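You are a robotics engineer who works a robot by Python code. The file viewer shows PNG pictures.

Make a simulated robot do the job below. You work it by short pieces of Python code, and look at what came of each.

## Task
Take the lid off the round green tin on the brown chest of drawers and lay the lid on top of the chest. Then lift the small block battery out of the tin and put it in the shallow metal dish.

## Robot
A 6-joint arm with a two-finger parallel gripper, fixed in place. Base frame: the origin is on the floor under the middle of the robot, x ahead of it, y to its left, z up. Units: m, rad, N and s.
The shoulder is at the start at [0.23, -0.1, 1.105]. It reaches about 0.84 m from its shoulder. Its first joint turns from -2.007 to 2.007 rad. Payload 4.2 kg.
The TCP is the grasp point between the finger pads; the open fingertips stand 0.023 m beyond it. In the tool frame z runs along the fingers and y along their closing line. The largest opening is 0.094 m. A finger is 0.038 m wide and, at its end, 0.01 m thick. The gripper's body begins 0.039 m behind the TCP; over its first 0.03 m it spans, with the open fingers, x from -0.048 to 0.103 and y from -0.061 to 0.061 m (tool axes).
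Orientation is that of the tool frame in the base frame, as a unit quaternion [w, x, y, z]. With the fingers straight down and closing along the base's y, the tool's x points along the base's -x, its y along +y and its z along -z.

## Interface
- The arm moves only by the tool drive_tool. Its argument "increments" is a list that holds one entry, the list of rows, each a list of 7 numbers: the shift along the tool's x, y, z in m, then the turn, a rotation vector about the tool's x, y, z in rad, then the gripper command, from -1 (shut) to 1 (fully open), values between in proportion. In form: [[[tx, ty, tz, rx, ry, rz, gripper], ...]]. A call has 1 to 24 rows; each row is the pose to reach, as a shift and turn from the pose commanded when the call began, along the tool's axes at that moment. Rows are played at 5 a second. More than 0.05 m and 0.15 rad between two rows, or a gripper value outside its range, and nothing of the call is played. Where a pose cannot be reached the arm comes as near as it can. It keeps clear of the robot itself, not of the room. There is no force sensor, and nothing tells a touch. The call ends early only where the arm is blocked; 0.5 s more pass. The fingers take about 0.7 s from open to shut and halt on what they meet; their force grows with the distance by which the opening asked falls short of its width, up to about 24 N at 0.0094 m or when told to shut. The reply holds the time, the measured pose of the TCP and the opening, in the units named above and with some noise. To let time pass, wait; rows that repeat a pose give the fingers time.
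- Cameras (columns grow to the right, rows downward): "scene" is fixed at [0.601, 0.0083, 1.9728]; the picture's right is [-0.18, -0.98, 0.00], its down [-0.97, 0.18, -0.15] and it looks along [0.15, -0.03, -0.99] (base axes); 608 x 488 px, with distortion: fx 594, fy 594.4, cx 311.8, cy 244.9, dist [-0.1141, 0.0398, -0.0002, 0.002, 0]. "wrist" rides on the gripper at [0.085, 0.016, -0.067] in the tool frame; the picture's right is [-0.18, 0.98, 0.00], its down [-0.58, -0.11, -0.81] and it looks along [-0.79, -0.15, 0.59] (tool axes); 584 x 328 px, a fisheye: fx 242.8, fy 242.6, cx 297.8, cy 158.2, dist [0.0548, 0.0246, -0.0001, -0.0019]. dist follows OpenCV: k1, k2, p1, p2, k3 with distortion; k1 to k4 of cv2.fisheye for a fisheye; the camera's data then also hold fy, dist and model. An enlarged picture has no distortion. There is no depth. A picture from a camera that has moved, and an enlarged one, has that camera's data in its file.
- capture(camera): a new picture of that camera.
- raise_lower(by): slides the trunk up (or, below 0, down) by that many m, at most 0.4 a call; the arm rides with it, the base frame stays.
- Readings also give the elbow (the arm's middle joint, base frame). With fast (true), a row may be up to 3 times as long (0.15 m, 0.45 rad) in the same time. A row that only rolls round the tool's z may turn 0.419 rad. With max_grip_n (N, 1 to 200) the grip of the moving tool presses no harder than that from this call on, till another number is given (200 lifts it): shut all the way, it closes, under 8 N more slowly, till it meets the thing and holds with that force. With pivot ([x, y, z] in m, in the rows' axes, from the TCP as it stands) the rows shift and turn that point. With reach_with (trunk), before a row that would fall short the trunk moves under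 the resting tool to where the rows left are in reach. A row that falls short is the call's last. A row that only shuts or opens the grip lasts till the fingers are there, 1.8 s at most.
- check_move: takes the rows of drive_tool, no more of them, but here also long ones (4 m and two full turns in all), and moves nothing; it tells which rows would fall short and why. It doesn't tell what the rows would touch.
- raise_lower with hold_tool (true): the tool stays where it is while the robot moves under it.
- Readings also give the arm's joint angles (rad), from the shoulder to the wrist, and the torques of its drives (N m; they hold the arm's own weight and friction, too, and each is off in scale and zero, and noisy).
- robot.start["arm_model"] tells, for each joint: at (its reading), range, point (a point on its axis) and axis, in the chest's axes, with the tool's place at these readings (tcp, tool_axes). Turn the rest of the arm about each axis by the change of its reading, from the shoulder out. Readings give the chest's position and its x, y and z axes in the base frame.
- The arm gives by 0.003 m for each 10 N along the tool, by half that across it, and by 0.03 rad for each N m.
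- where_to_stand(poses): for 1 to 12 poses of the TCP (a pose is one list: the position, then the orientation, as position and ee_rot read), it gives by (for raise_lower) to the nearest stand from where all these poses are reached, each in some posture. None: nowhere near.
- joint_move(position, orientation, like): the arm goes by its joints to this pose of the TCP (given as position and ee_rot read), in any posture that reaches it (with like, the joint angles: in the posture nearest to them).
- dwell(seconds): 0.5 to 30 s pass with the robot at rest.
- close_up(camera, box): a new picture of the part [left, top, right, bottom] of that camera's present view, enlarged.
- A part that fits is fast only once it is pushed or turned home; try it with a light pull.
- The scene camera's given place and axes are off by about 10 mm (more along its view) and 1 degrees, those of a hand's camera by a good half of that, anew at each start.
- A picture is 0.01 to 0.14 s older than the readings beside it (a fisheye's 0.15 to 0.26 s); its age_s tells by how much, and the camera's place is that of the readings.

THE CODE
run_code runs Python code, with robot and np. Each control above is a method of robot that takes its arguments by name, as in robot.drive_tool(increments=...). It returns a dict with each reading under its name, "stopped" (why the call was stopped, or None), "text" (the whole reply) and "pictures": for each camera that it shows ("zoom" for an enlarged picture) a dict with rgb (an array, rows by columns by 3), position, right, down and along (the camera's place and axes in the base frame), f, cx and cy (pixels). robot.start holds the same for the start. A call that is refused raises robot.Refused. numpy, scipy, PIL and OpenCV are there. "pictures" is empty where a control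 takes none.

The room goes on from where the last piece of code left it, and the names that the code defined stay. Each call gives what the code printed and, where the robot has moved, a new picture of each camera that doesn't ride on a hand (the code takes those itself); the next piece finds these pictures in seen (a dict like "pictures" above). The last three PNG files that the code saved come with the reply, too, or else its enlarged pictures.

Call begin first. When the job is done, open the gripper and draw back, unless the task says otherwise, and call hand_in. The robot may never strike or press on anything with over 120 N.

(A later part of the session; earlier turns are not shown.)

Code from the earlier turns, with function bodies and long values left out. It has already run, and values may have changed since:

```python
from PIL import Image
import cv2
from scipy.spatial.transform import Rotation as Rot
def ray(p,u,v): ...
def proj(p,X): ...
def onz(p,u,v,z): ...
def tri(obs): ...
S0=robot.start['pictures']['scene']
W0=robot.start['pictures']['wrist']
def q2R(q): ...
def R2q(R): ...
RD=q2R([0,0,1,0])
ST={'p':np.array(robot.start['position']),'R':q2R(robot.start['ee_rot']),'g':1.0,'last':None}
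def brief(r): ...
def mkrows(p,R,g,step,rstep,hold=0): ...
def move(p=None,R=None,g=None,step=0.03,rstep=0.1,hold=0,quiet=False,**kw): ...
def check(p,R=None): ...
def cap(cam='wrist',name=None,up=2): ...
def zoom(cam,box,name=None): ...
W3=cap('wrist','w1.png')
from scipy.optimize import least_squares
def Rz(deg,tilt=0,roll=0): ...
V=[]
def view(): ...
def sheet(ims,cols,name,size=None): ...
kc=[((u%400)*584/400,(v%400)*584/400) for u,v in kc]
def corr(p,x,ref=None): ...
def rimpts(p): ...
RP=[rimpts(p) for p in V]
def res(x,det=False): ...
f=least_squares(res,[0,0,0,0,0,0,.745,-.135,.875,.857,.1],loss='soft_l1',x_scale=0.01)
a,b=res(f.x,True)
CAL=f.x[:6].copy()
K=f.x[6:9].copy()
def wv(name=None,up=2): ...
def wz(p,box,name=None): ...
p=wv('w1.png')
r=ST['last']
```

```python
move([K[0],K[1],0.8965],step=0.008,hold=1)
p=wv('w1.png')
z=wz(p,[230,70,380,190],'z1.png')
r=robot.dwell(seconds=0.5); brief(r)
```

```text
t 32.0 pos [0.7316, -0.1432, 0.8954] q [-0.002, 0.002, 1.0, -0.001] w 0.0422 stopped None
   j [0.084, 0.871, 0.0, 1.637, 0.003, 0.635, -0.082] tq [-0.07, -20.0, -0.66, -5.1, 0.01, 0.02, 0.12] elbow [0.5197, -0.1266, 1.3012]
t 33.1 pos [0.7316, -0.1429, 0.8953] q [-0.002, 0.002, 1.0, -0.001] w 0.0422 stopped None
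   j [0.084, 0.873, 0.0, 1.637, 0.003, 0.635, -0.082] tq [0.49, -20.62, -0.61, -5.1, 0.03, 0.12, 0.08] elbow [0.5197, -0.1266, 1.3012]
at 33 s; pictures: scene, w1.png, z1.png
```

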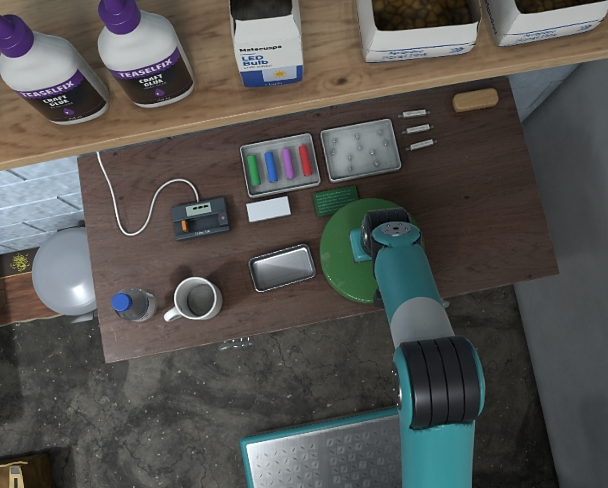

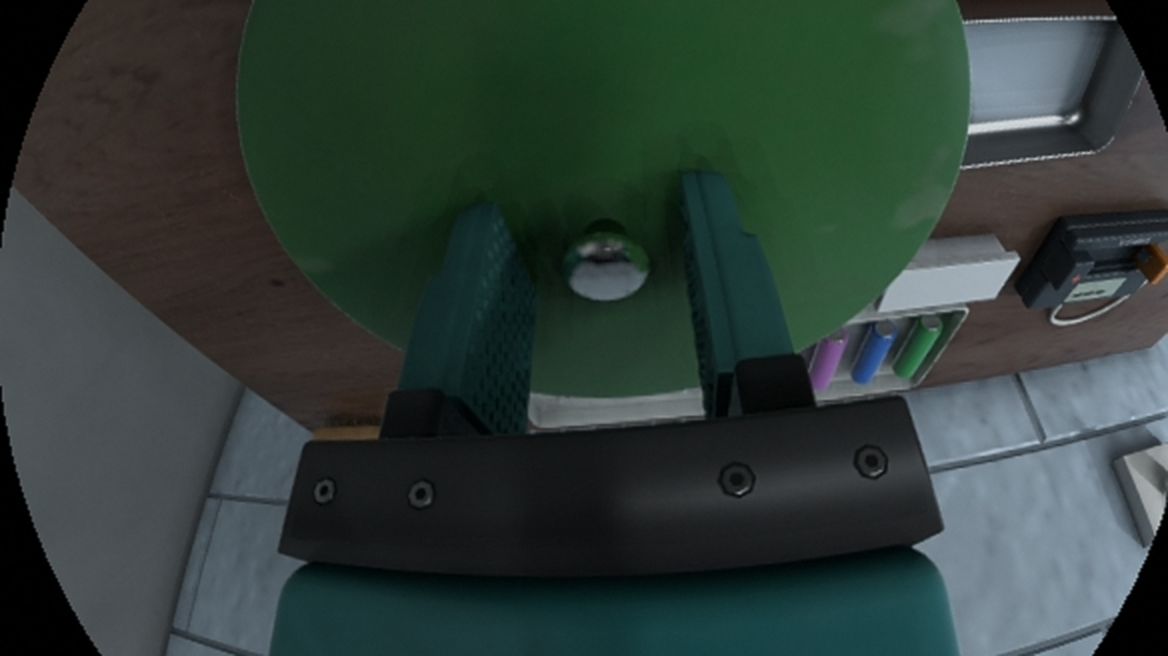

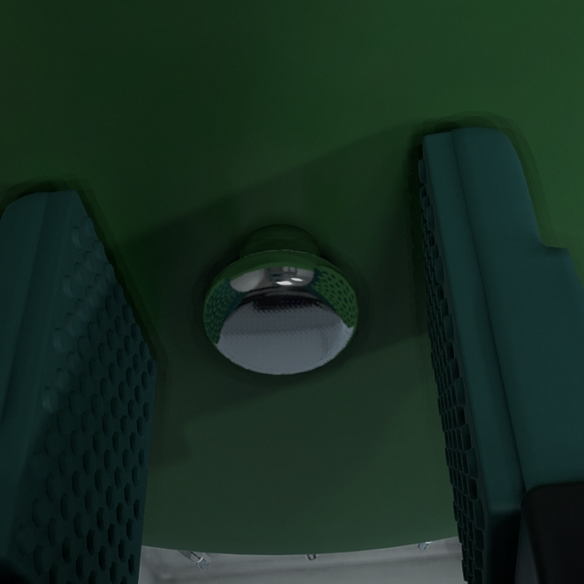

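```python
move(ST['p']+[0,0.0005,0],g=-0.45,hold=2)
move(g=-1,hold=2)
pA=wv('w0.png')
move(ST['p']+[0,0,0.012],step=0.003,hold=1)
pB=wv('w1.png')
z=zoom('scene',[290,180,450,320],'z1.png')
```

```text
t 34.1 pos [0.7317, -0.143, 0.8951] q [-0.002, 0.002, 1.0, -0.001] w 0.0261 stopped None
   j [0.084, 0.873, 0.0, 1.637, 0.003, 0.635, -0.082] tq [0.45, -20.64, -0.6, -5.0, 0.03, 0.12, 0.08] elbow [0.5197, -0.1266, 1.3012]
t 35.1 pos [0.7317, -0.143, 0.8956] q [-0.002, 0.002, 1.0, -0.001] w 0.0199 stopped None
   j [0.084, 0.871, 0.0, 1.637, 0.003, 0.635, -0.082] tq [0.42, -21.18, -0.71, -5.33, 0.03, 0.1, 0.08] elbow [0.5197, -0.1266, 1.3012]
t 36.8 pos [0.7324, -0.1426, 0.9084] q [-0.002, 0.002, 1.0, -0.001] w 0.0199 stopped None
   j [0.084, 0.848, 0.0, 1.635, 0.003, 0.66, -0.082] tq [0.44, -20.99, -0.68, -5.37, 0.07, 0.19, 0.07] elbow [0.5159, -0.1246, 1.3098]
at 37 s; pictures: scene, w0.png, w1.png, z1.png
```

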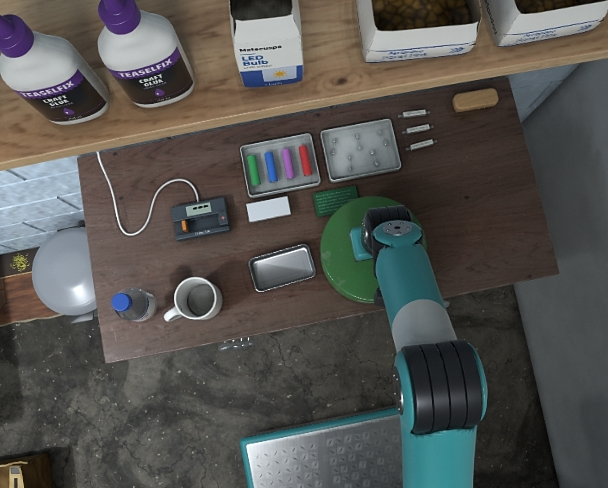

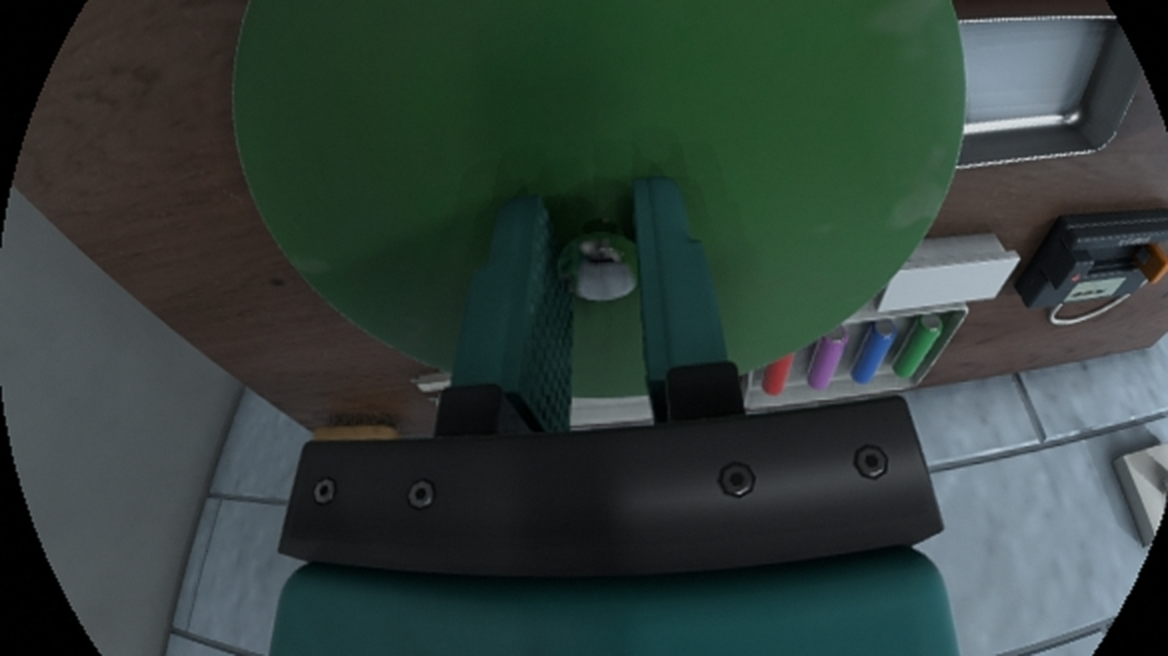

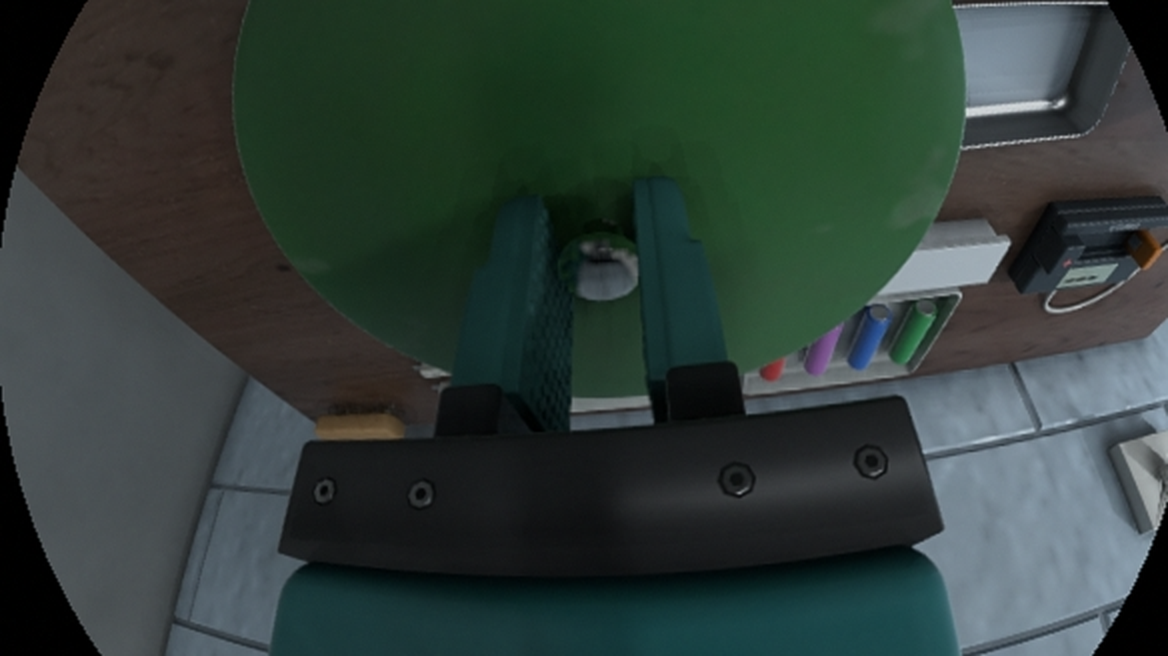

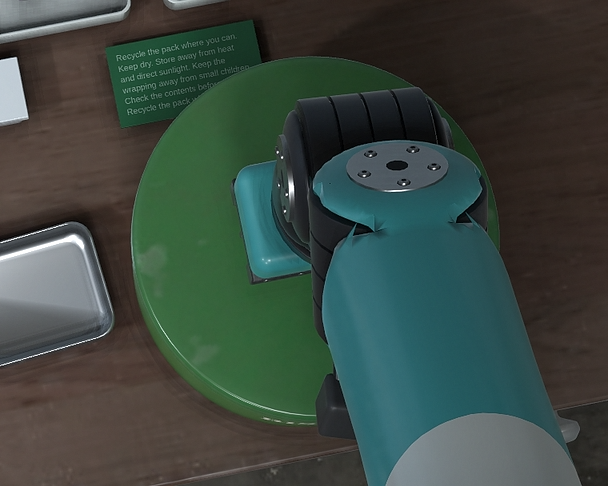

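```python
move(ST['p']+[0,0,0.03],step=0.005,hold=1)
pB=wv('w1.png')
z=zoom('scene',[290,180,450,320],'z1.png')
```

```text
t 39.3 pos [0.7339, -0.1422, 0.938] q [-0.002, 0.002, 1.0, -0.001] w 0.0199 stopped None
   j [0.082, 0.789, 0.0, 1.635, 0.003, 0.719, -0.08] tq [0.88, -20.97, -0.66, -5.54, -0.01, 0.03, 0.05] elbow [0.5008, -0.1202, 1.3255]
at 40 s; pictures: scene, w1.png, z1.png
```

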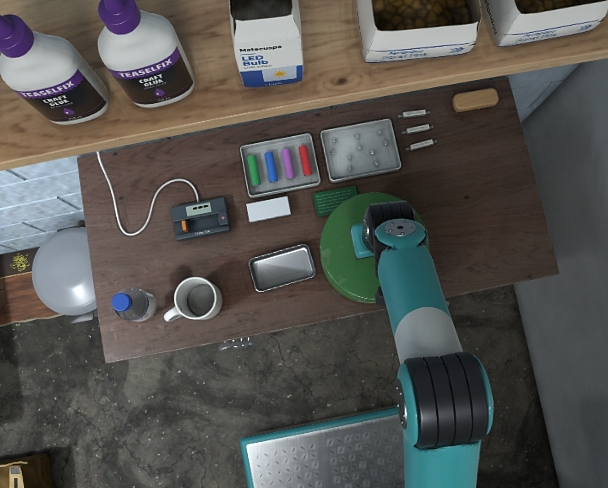

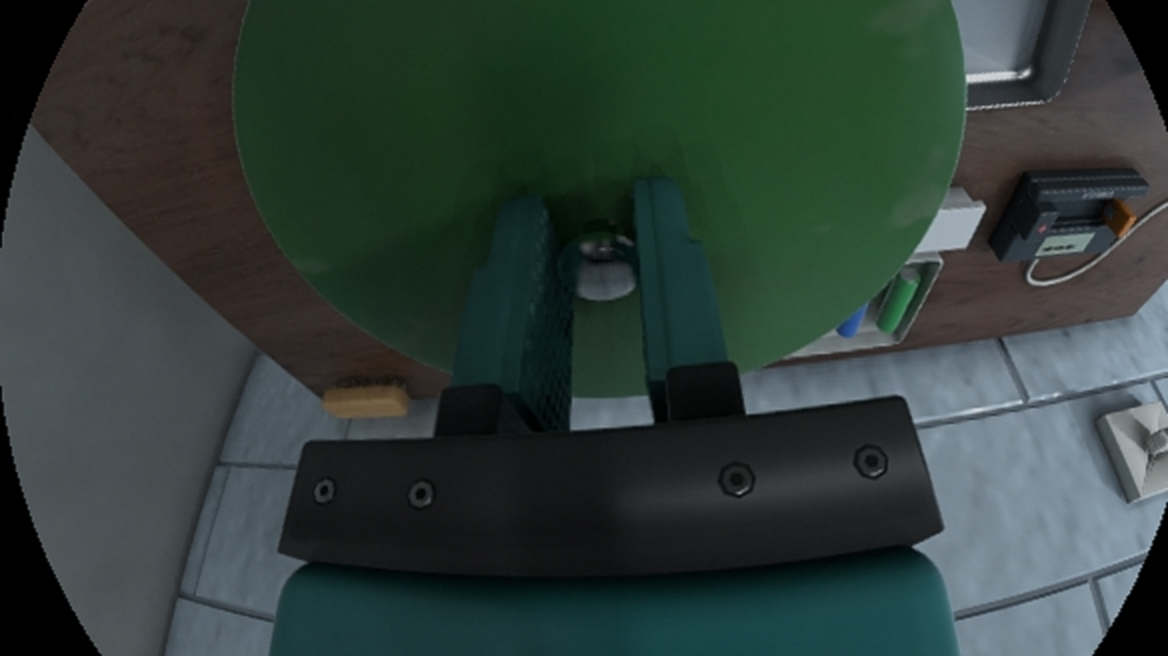

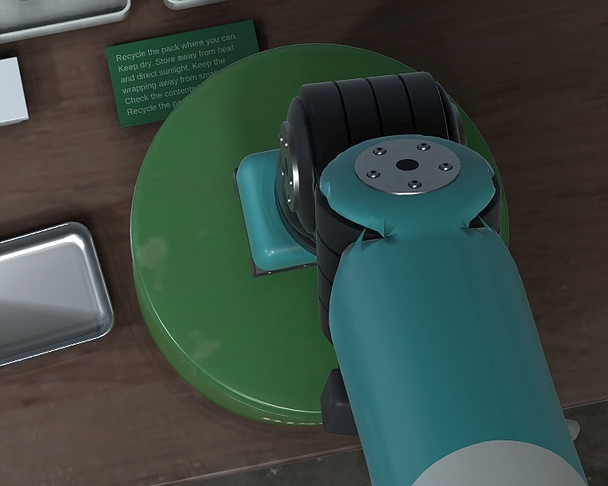

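```python
move(ST['p']+[0,0,0.02],step=0.007,quiet=True)
move([0.765,-0.38,ST['p'][2]],step=0.015,hold=1)
pB=wv('w1.png')
z=zoom('scene',[300,150,580,330],'z1.png')
sheet([V[3]['rgb'],W3['rgb']],1,'a.png',(1752,984))
```

```text
t 44.7 pos [0.7651, -0.3806, 0.9582] q [-0.002, 0.002, 1.0, -0.001] w 0.0199 stopped None
   j [0.482, 1.019, 0.0, 1.066, 0.005, 1.058, -0.483] tq [0.18, -24.16, -0.69, -6.95, 0.1, 0.03, 0.04] elbow [0.5075, -0.2483, 1.257]
at 45 s; pictures: scene, w1.png, z1.png, a.png
```

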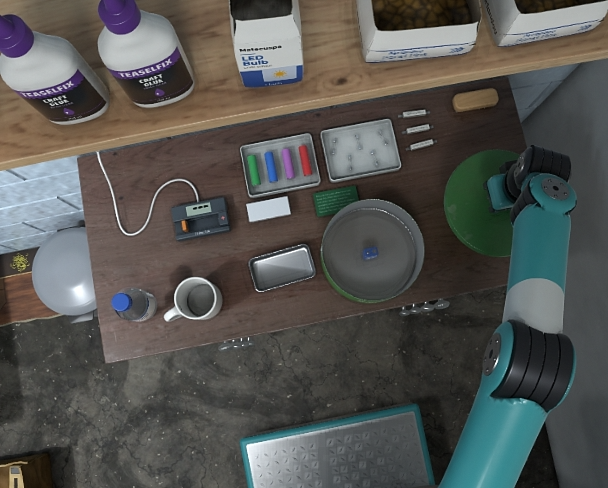

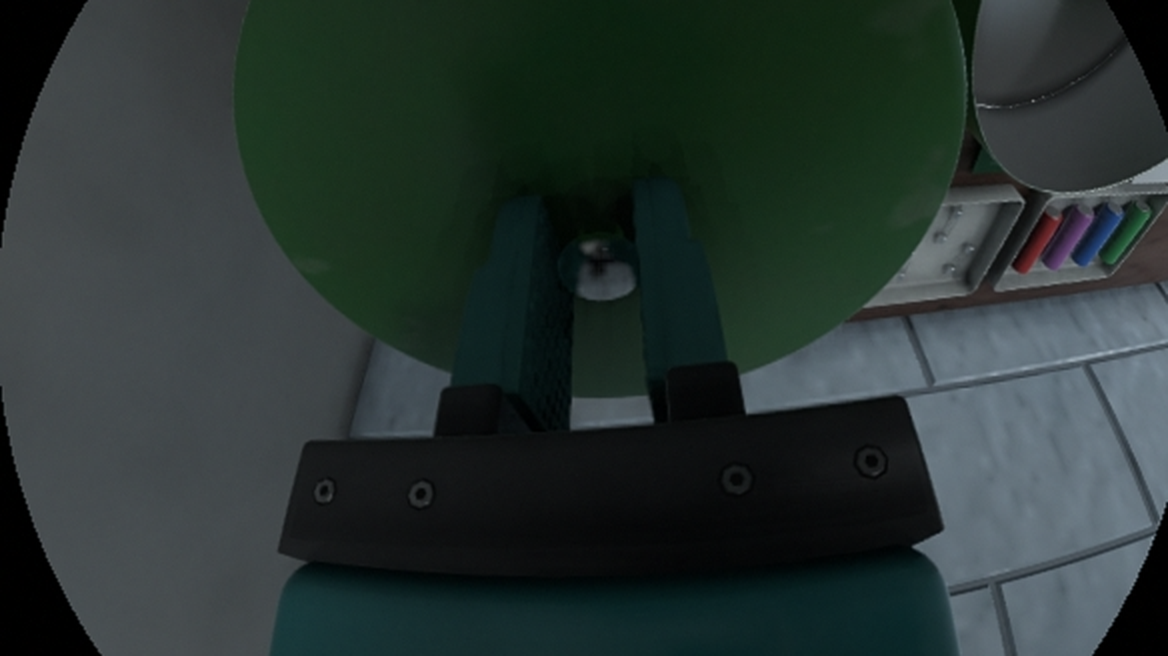

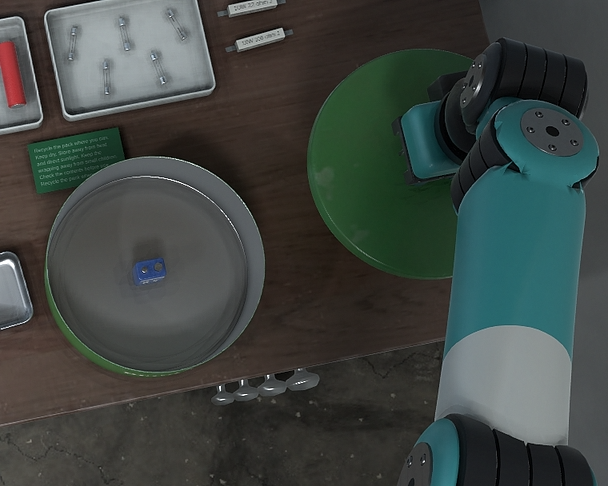

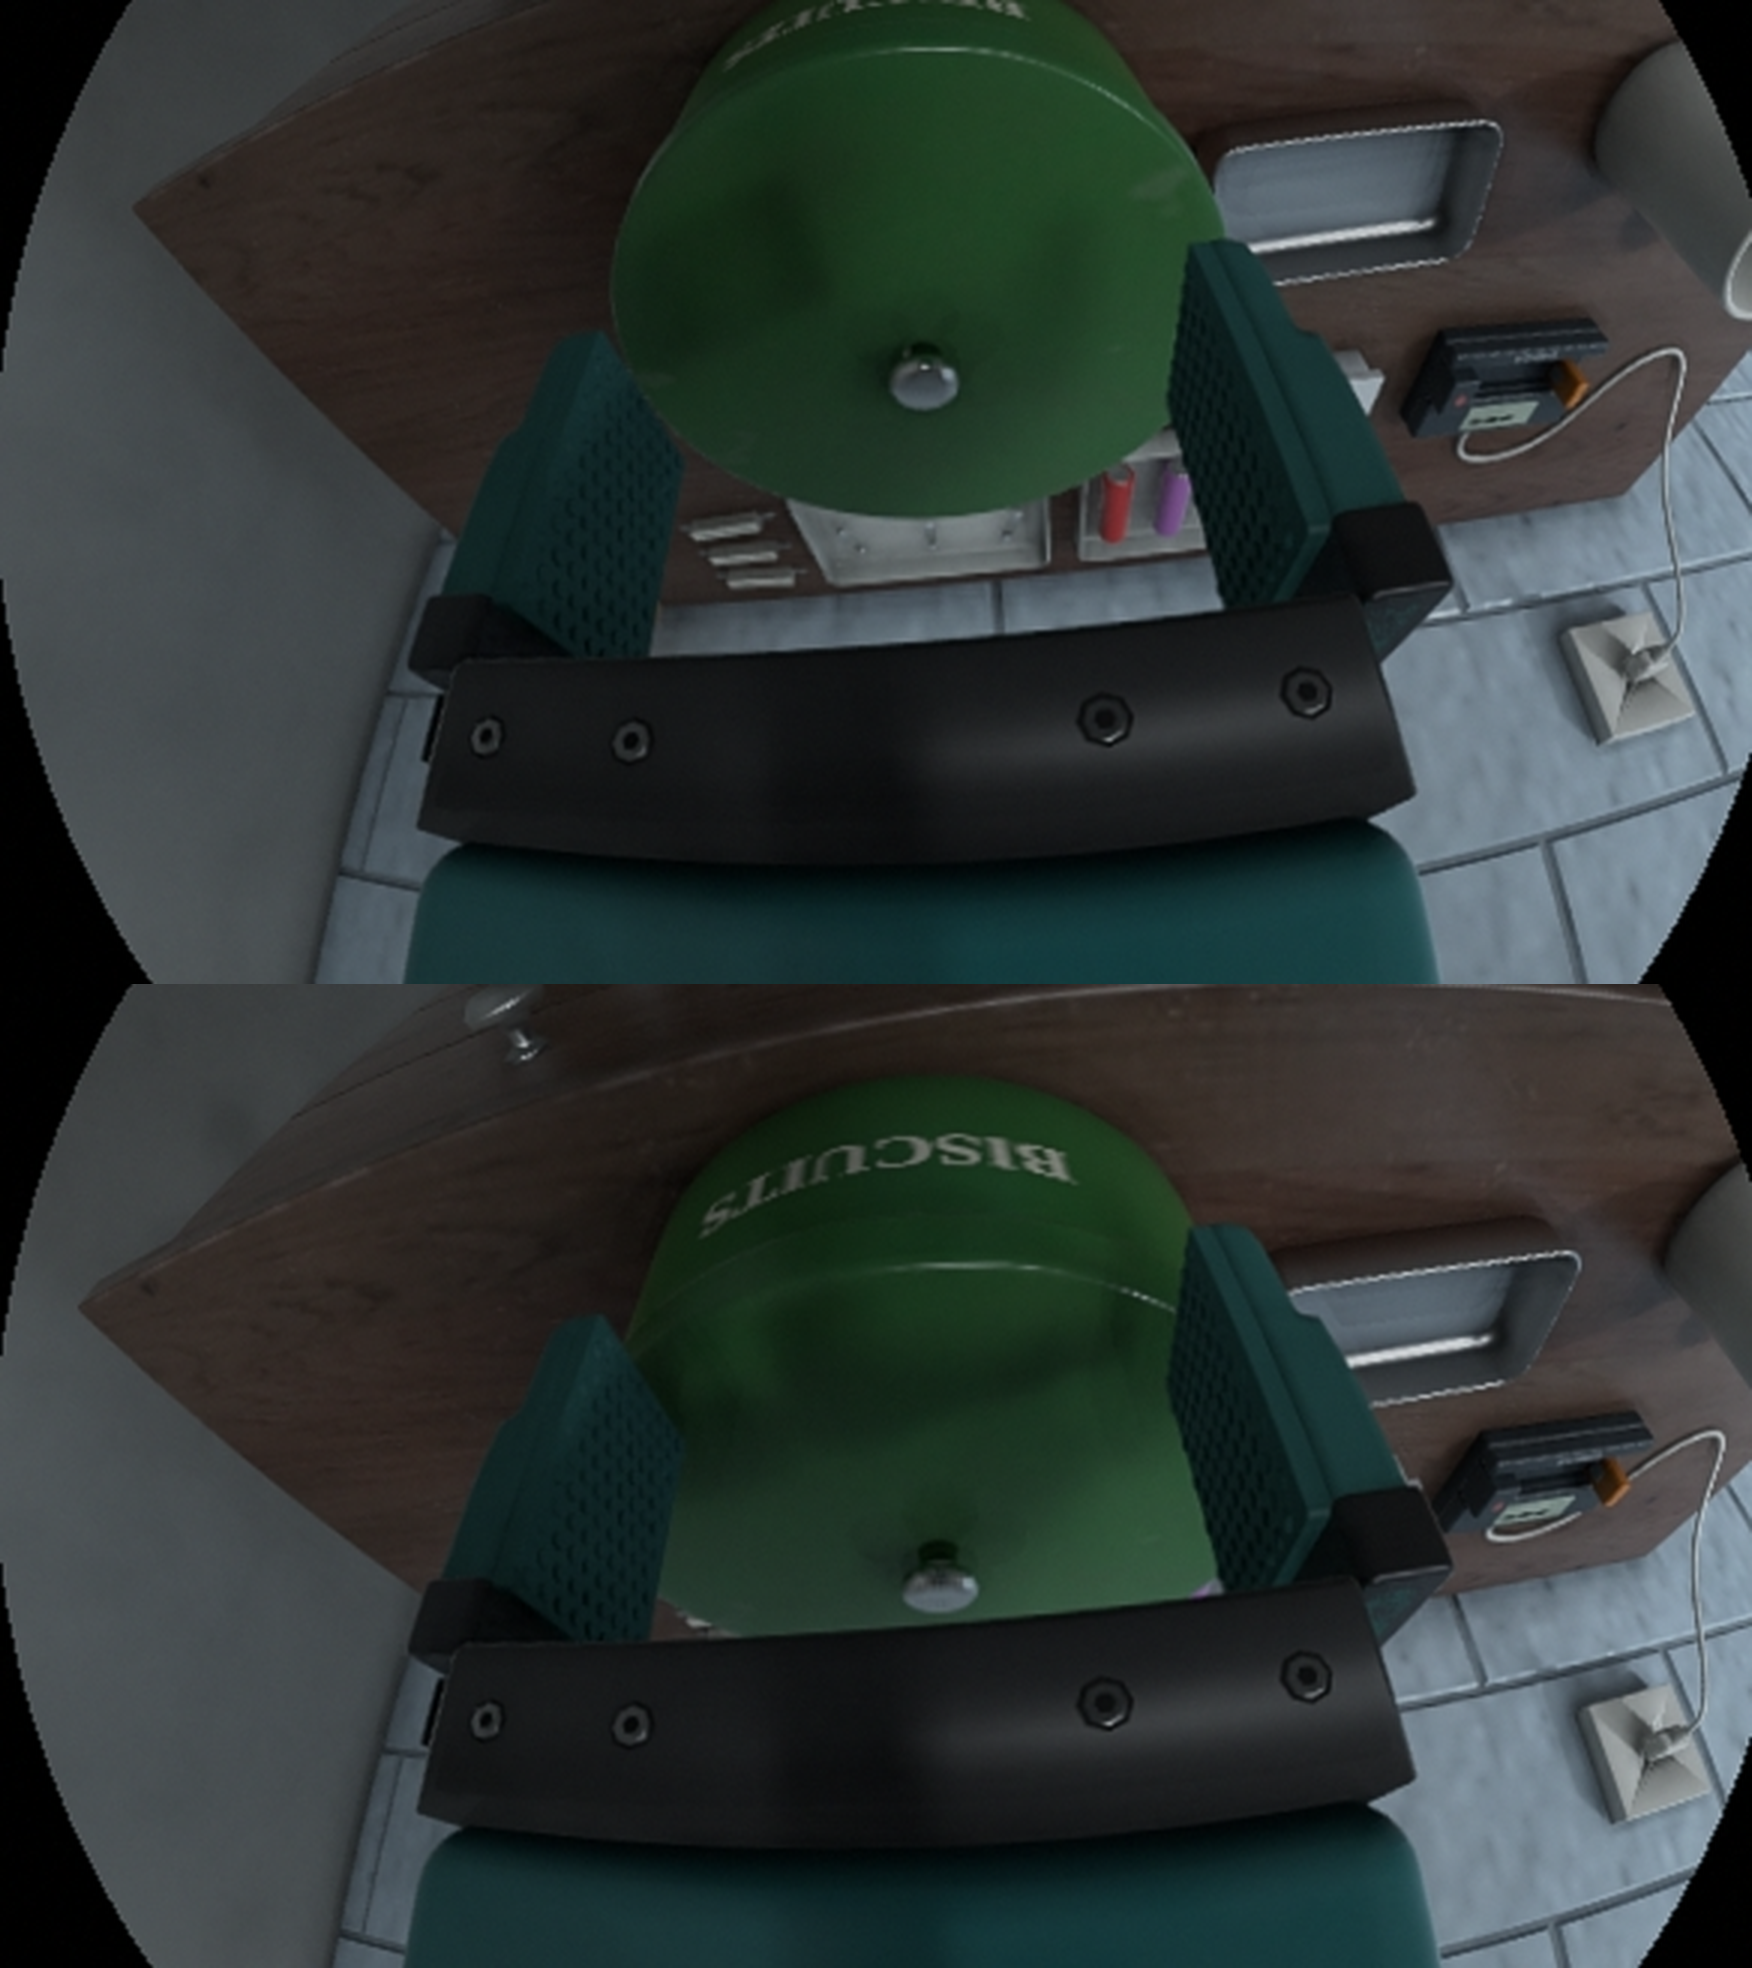

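```python
C=lambda p: corr(p,CAL)
print('corner',tri([(C(W0),236,69),(C(V[3]),134/3,208/3),(C(V[7]),43.5,61.5)]))
print('corner+scene',tri([(S0,559,273),(C(W0),236,69),(C(V[3]),134/3,208/3),(C(V[7]),43.5,61.5)]))
def oncyl(p,u,v,c,R):
    O,d=ray(p,u,v); e=O[:2]-c[:2]; a=d[:2]@d[:2]; b=2*e@d[:2]; cc=e@e-R*R
    t=(-b-np.sqrt(b*b-4*a*cc))/(2*a); return (O+t*d).round(4)
w=C(W3)
print('rim',oncyl(w,960/3,(1265-984)/3,K,.1),'skirt',oncyl(w,960/3,(1212-984)/3,K,.1),'base',oncyl(w,940/3,(1075-984)/3,K,.098))
print('rim',oncyl(C(V[3]),930/3,48/3,K,.1))
# dark knot in the wood, seen from several settled poses
print('knot',tri([(C(V[4]),748-584+0,0)][:0]+[(pA,277/2,283/2),(C(V[7]),748-584,803-656),(C(V[4]),843-584,493-328),(C(V[5]),1507-1168,512-328)]))
sheet([np.clip(p['rgb']*2.2,0,255).astype(np.uint8) for p in (V[4],V[5],V[7],V[0])],2,'a.png',(1168,656))
```

```text
corner (array([ 0.6189, -0.5221,  0.7789]), [0.0008, 0.0005, 0.0011])
corner+scene (array([ 0.6218, -0.5187,  0.7795]), [0.0104, 0.0048, 0.0031, 0.0034])
rim [ 0.6338 -0.1236  0.8651] skirt [ 0.634  -0.1225  0.8483] base [ 0.636  -0.1231  0.7784]
rim [ 0.6336 -0.1251  0.8744]
knot (array([ 0.7764, -0.3131,  0.8336]), [0.0092, 0.007, 0.0125, 0.01])
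at 45 s; pictures: none, as the robot has not moved
```

View /workdir/runs/start0/a.png

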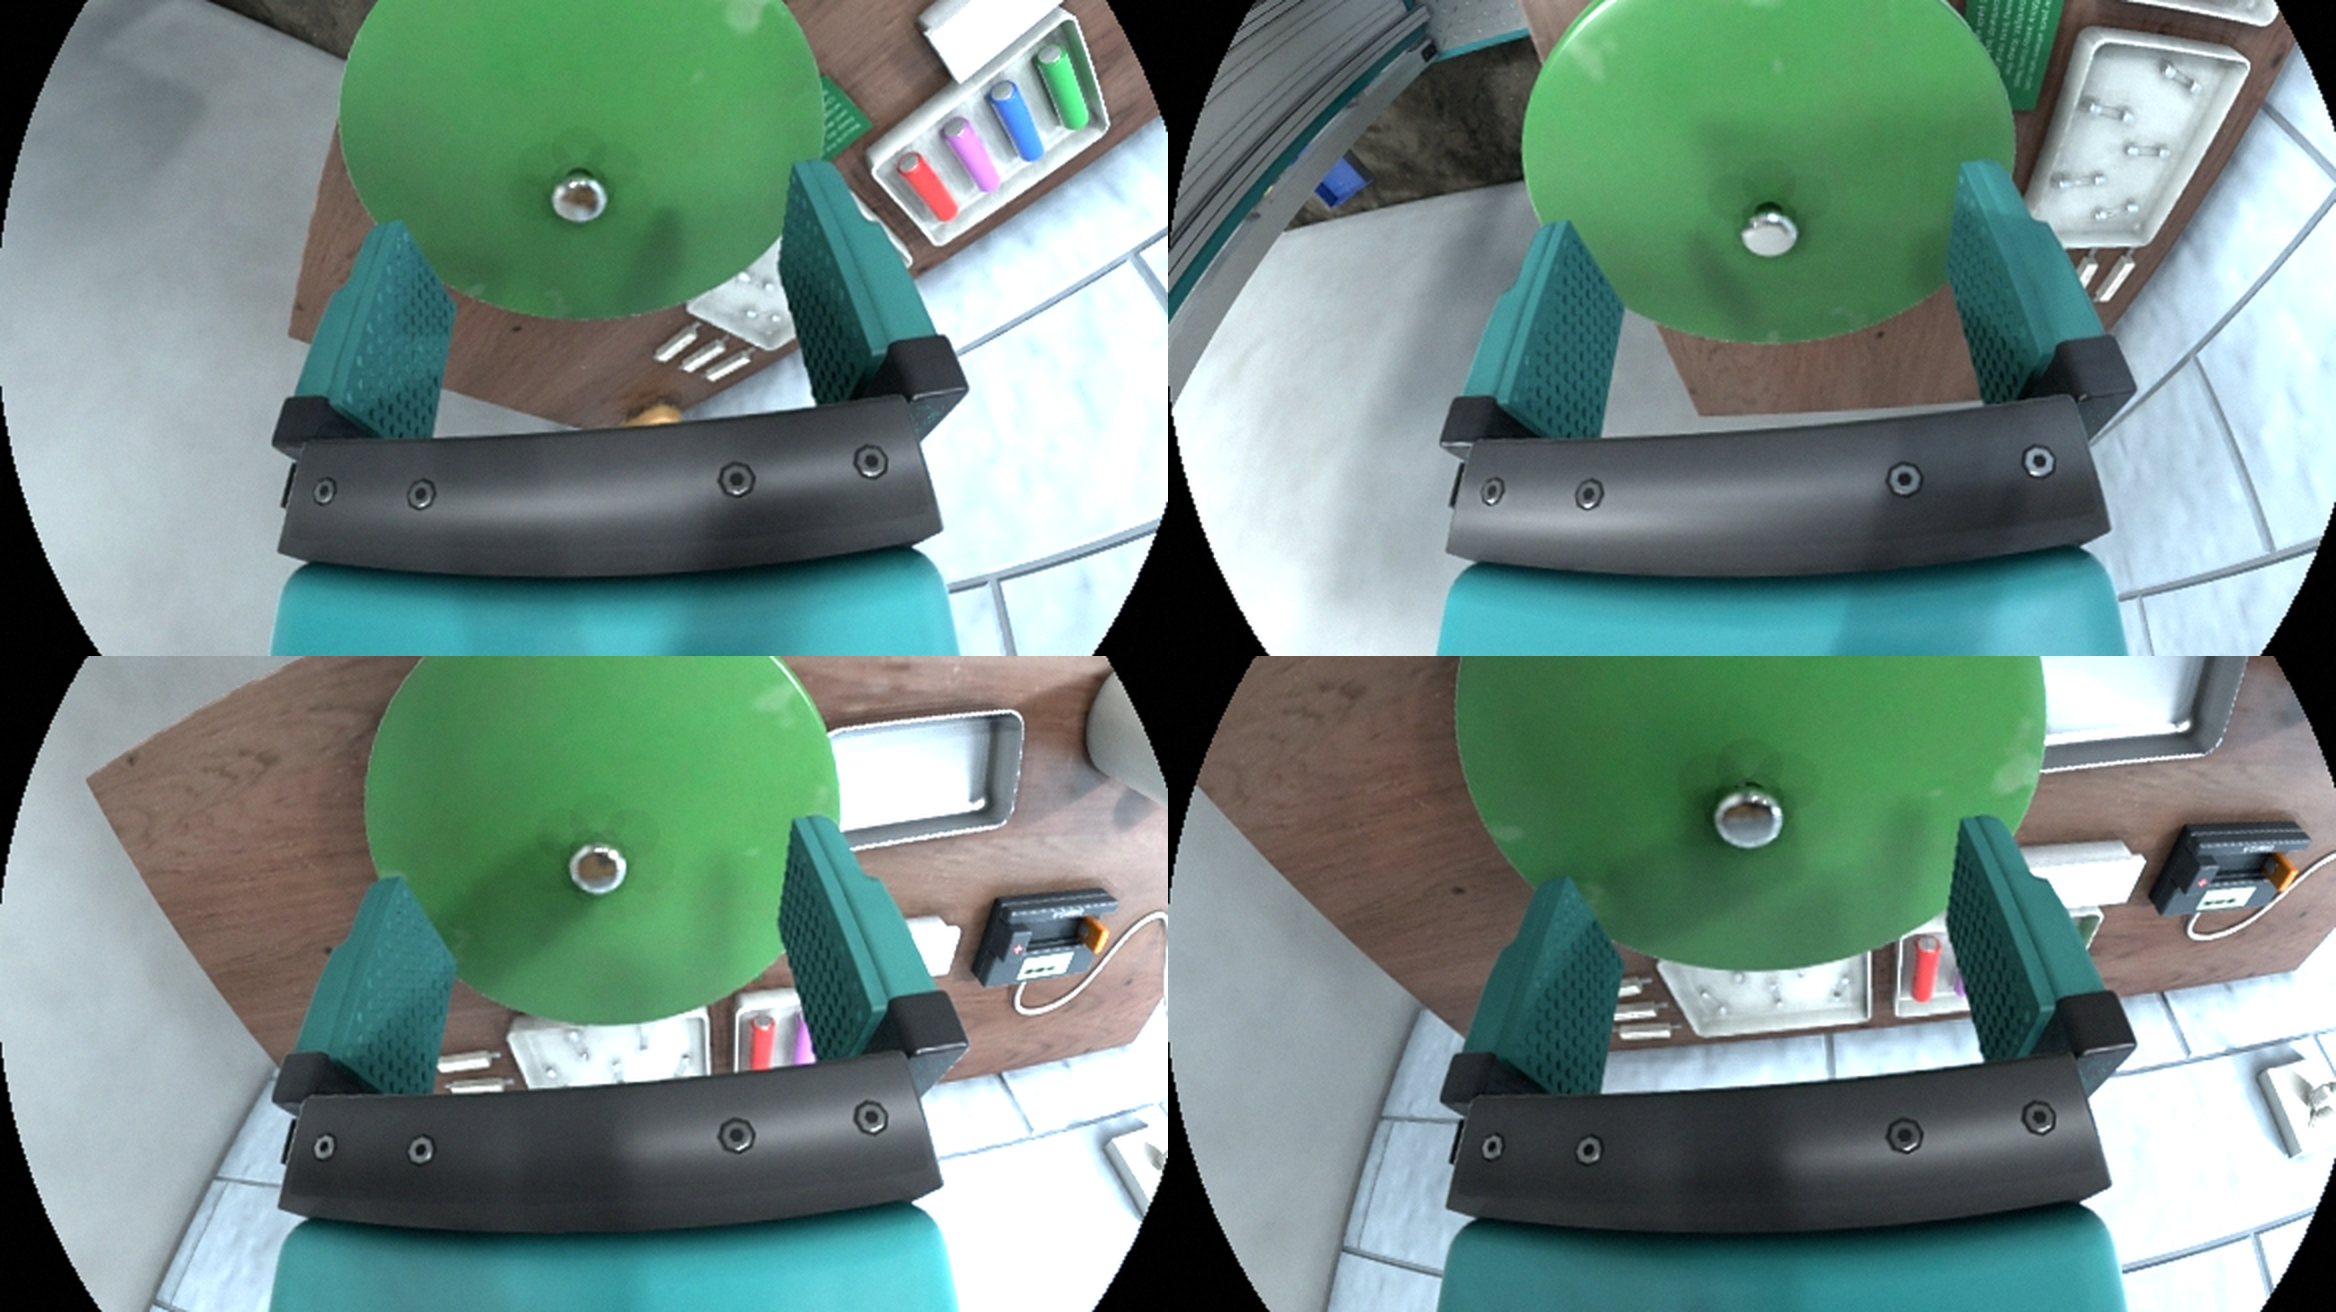

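```python
print('knot',tri([(pA,277/2,283/2),(C(V[4]),517/2,329/2),(C(V[5]),(1878-1168)/2,362/2),(C(V[0]),(1458-1168)/2,(890-656)/2)]))
print('corner',tri([(C(W0),236,69),(C(V[3]),134/3,208/3),(C(V[7]),86/2,(778-656)/2),(C(V[4]),288/2,334/2),(C(V[5]),(1700-1168)/2,415/2)]))
move([0.76,-0.38,0.845],step=0.015,hold=1)
pC=wv('w2.png')
z=zoom('scene',[400,130,580,290],'z2.png')
```

```text
knot (array([ 0.7982, -0.3464,  0.8052]), [0.006, 0.0066, 0.0147, 0.0041])
corner (array([ 0.6185, -0.5221,  0.7787]), [0.0003, 0.0006, 0.0016, 0.0011, 0.0003])
t 47.2 pos [0.7601, -0.3829, 0.8456] q [-0.002, 0.002, 1.0, -0.001] w 0.0199 stopped None
   j [0.487, 1.204, 0.0, 1.07, 0.005, 0.867, -0.487] tq [0.58, -24.92, -0.61, -6.57, 0.03, 0.08, 0.07] elbow [0.5308, -0.2574, 1.1943]
at 48 s; pictures: scene, w2.png, z2.png
```

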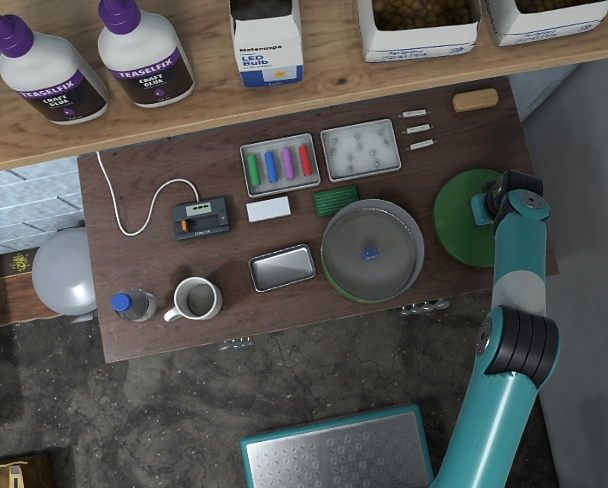

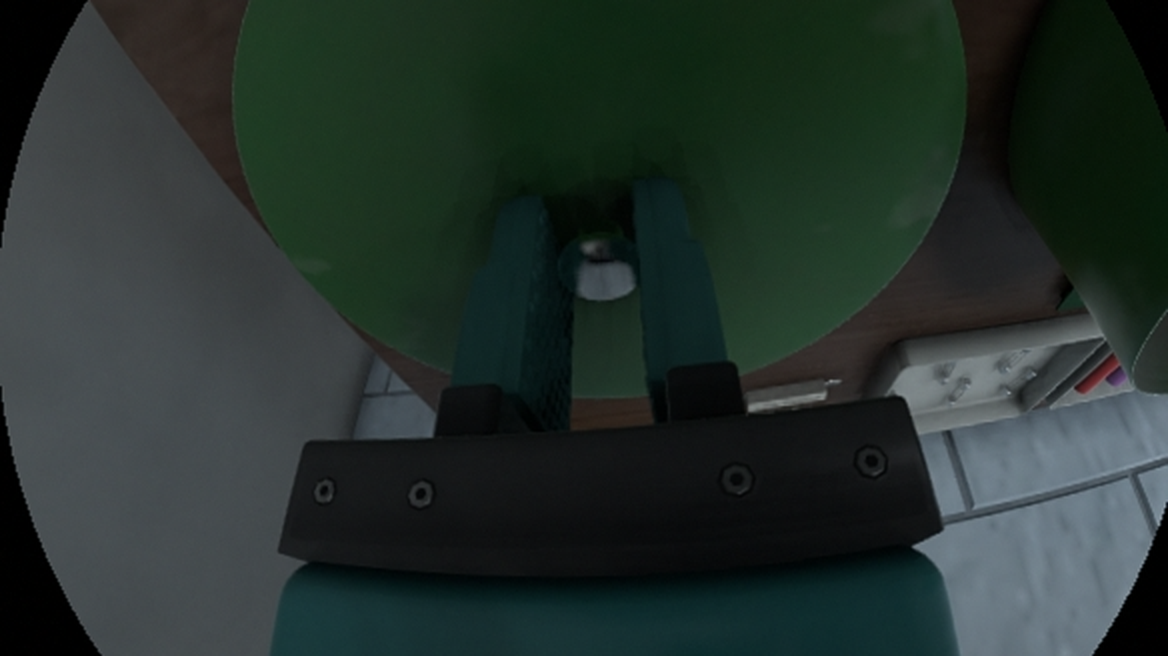

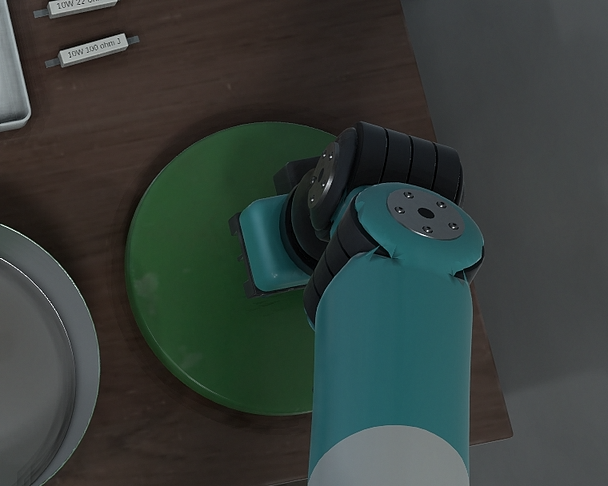

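```python
def avg(n=3):
    rs=[robot.dwell(seconds=0.5) for i in range(n)]
    return np.mean([r['position'] for r in rs],0),np.mean([r['joint torques'] for r in rs],0)
def gmask(p):
    im=cv2.GaussianBlur(p['rgb'].astype(np.float32),(0,0),1); return (im[...,1]>1.35*im[...,0])&(im[...,1]>1.15*im[...,2])
base=None
for zt in (0.834,0.830,0.827,0.825,0.823,0.821,0.819):
    move([0.76,-0.38,zt],step=0.003,quiet=True)
    P,T=avg(2); p=cap('wrist')
    m=gmask(p)
    print(zt,P.round(4),T.round(2),m[:200,100:500].sum(),m[150:215,295:312].sum())
    if base is None: base=T
    if T[1]-base[1]>2.0 or P[2]-zt>0.002: print('touch'); break
pD=wv('w3.png')
```

```text
0.834 [ 0.7606 -0.3798  0.8335] [  0.47 -24.75  -0.66  -6.51   0.04   0.1    0.08] 51952 804
0.83 [ 0.76   -0.3807  0.8301] [  0.5  -24.87  -0.64  -6.38   0.04   0.11   0.08] 51966 805
0.827 [ 0.7609 -0.3815  0.828 ] [  0.55 -24.96  -0.66  -6.45   0.04   0.11   0.09] 51932 805
0.825 [ 0.7596 -0.381   0.8252] [  0.42 -24.7   -0.68  -6.34   0.06   0.1    0.08] 51975 805
0.823 [ 0.7597 -0.3808  0.825 ] [ -0.04 -22.94  -0.69  -5.57  -0.1   -0.04   0.07] 51983 804
touch
at 57 s; pictures: scene, w3.png
```

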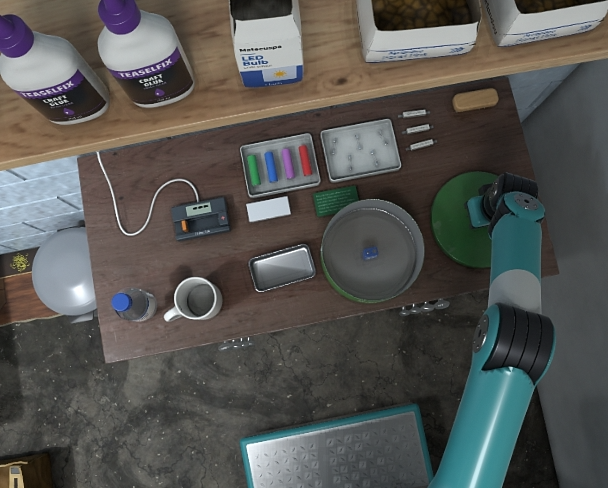

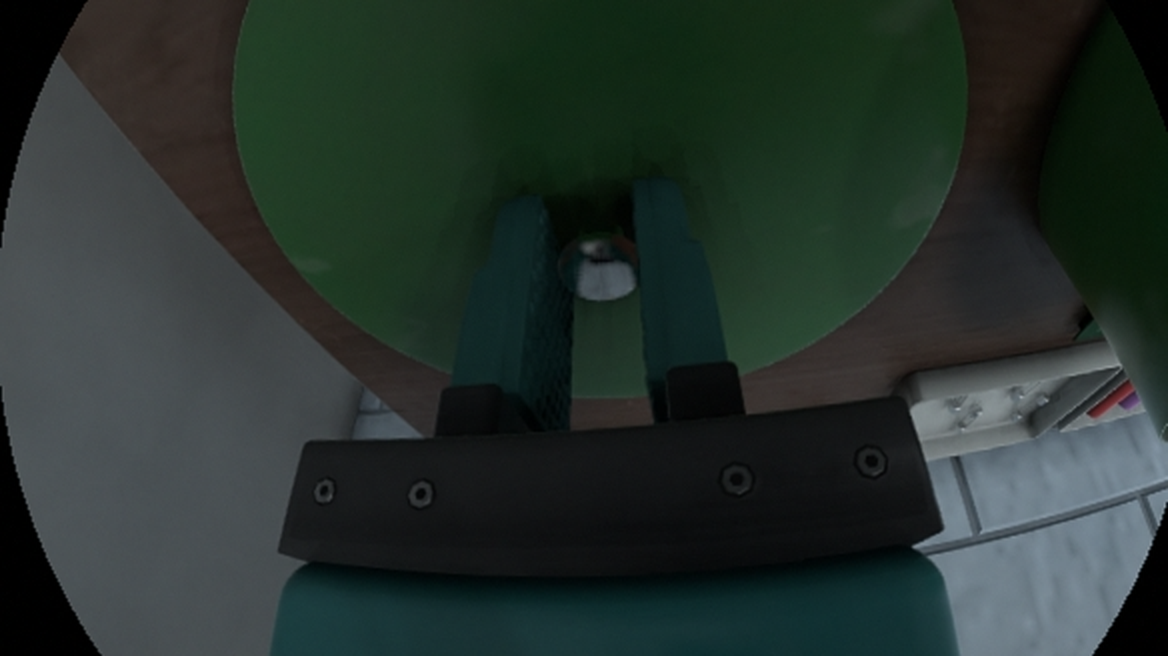

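```python
move(g=-0.1,hold=4)
move([0.76,-0.38,0.87],step=0.01,quiet=True)
move([0.76,-0.38,0.97],step=0.03,quiet=True)
B1=wv('wa.png')
move([0.75,-0.142,0.97],g=1,step=0.03)
B2=wv('wb.png')
```

```text
t 58.1 pos [0.7599, -0.3807, 0.8223] q [-0.002, 0.002, 1.0, -0.001] w 0.042 stopped None
   j [0.485, 1.257, 0.0, 1.038, 0.003, 0.848, -0.485] tq [0.46, -24.14, -0.61, -6.15, 0.04, 0.12, 0.08] elbow [0.5318, -0.2588, 1.1784]
t 63.3 pos [0.7498, -0.1446, 0.9701] q [-0.001, 0.001, 1.0, -0.002] w 0.0939 stopped None
   j [0.084, 0.77, 0.0, 1.545, 0.005, 0.827, -0.086] tq [0.54, -19.86, -0.62, -6.19, -0.06, 0.08, 0.11] elbow [0.4988, -0.1208, 1.3294]
at 64 s; pictures: scene, wa.png, wb.png
```

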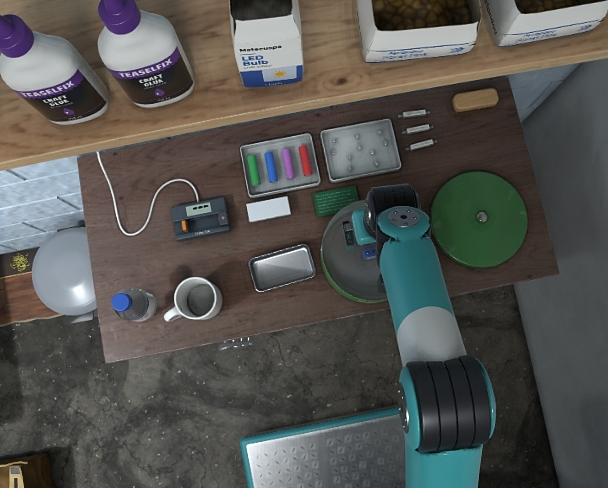

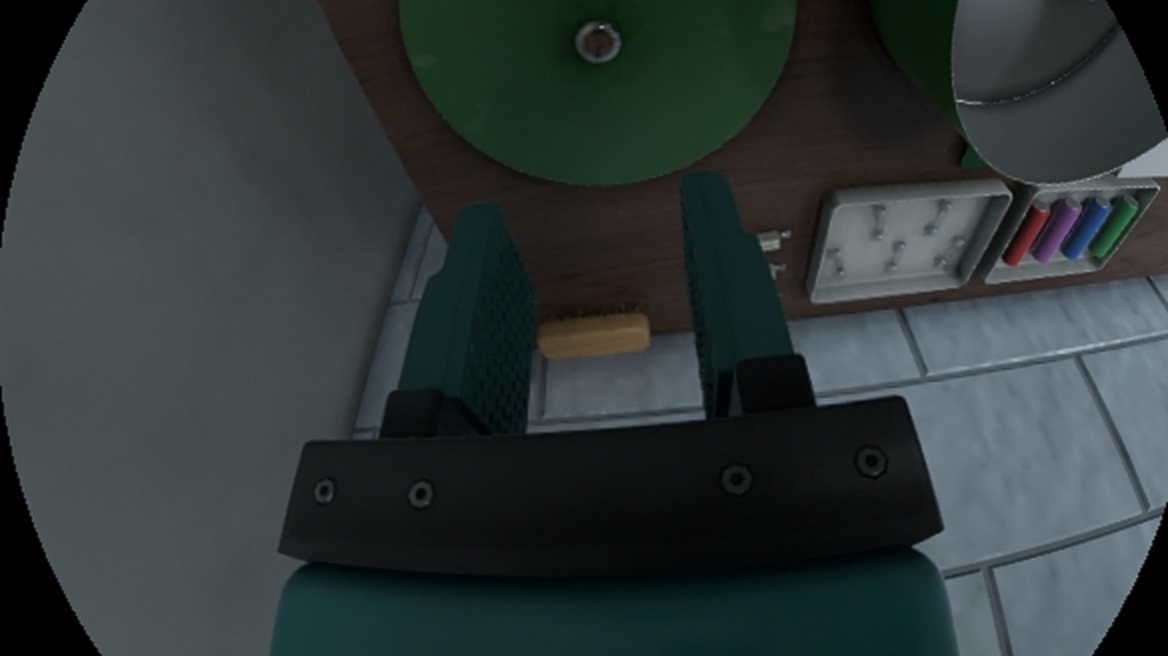

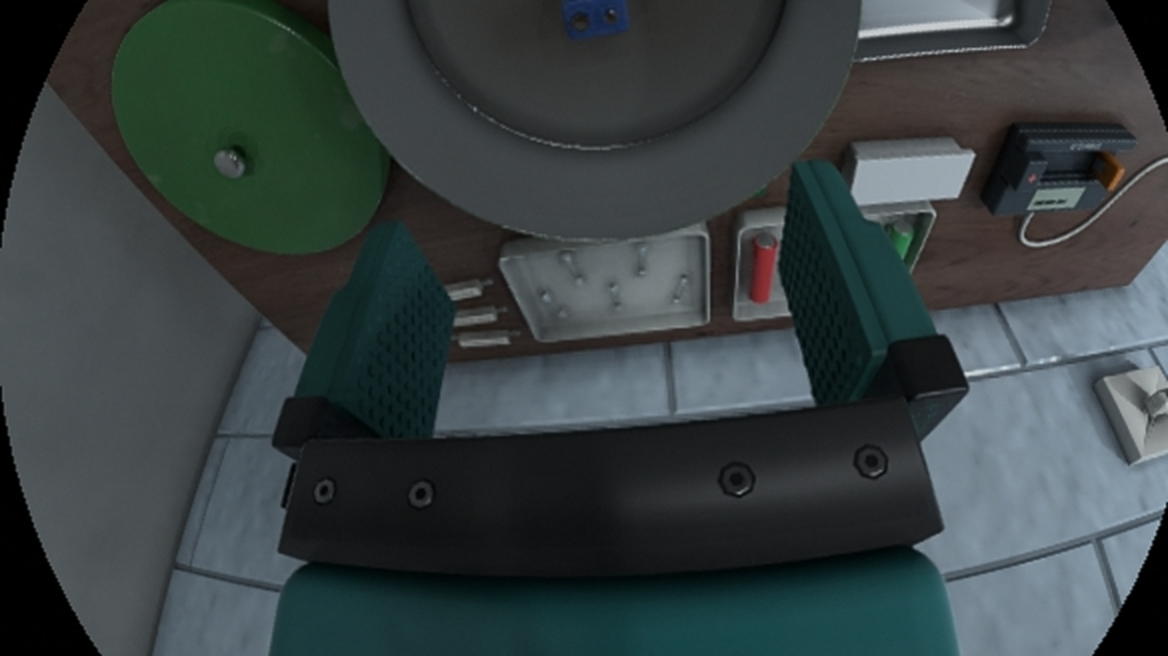

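```python
BV=[]
for P,R in [([0.71,-0.142,0.915],Rz(0)),([0.725,-0.16,0.915],Rz(60)),([0.725,-0.12,0.915],Rz(-60))]:
    move(P,R,quiet=True)
    p=wv(); c=proj(p,[0.735,-0.137,0.815])
    p['z']=wz(p,[c[0]-45,max(0,c[1]-45),c[0]+45,max(0,c[1]-45)+90]); BV.append(p)
brief(ST['last'])
sheet([np.clip(p['rgb']*1.7,0,255).astype(np.uint8) for p in BV],3,'c.png')
sheet([np.clip(p['z']['rgb']*2.0,0,255).astype(np.uint8) for p in BV],3,'d.png')
```

```text
t 73.4 pos [0.7256, -0.1213, 0.9156] q [0.0, 0.499, 0.866, 0.001] w 0.0939 stopped None
   j [0.042, 0.815, 0.0, 1.681, 0.0, 0.646, 1.004] tq [0.85, -19.96, -0.67, -5.25, -0.07, 0.15, 0.06] elbow [0.5093, -0.1116, 1.3191]
at 74 s; pictures: scene, c.png, d.png
```

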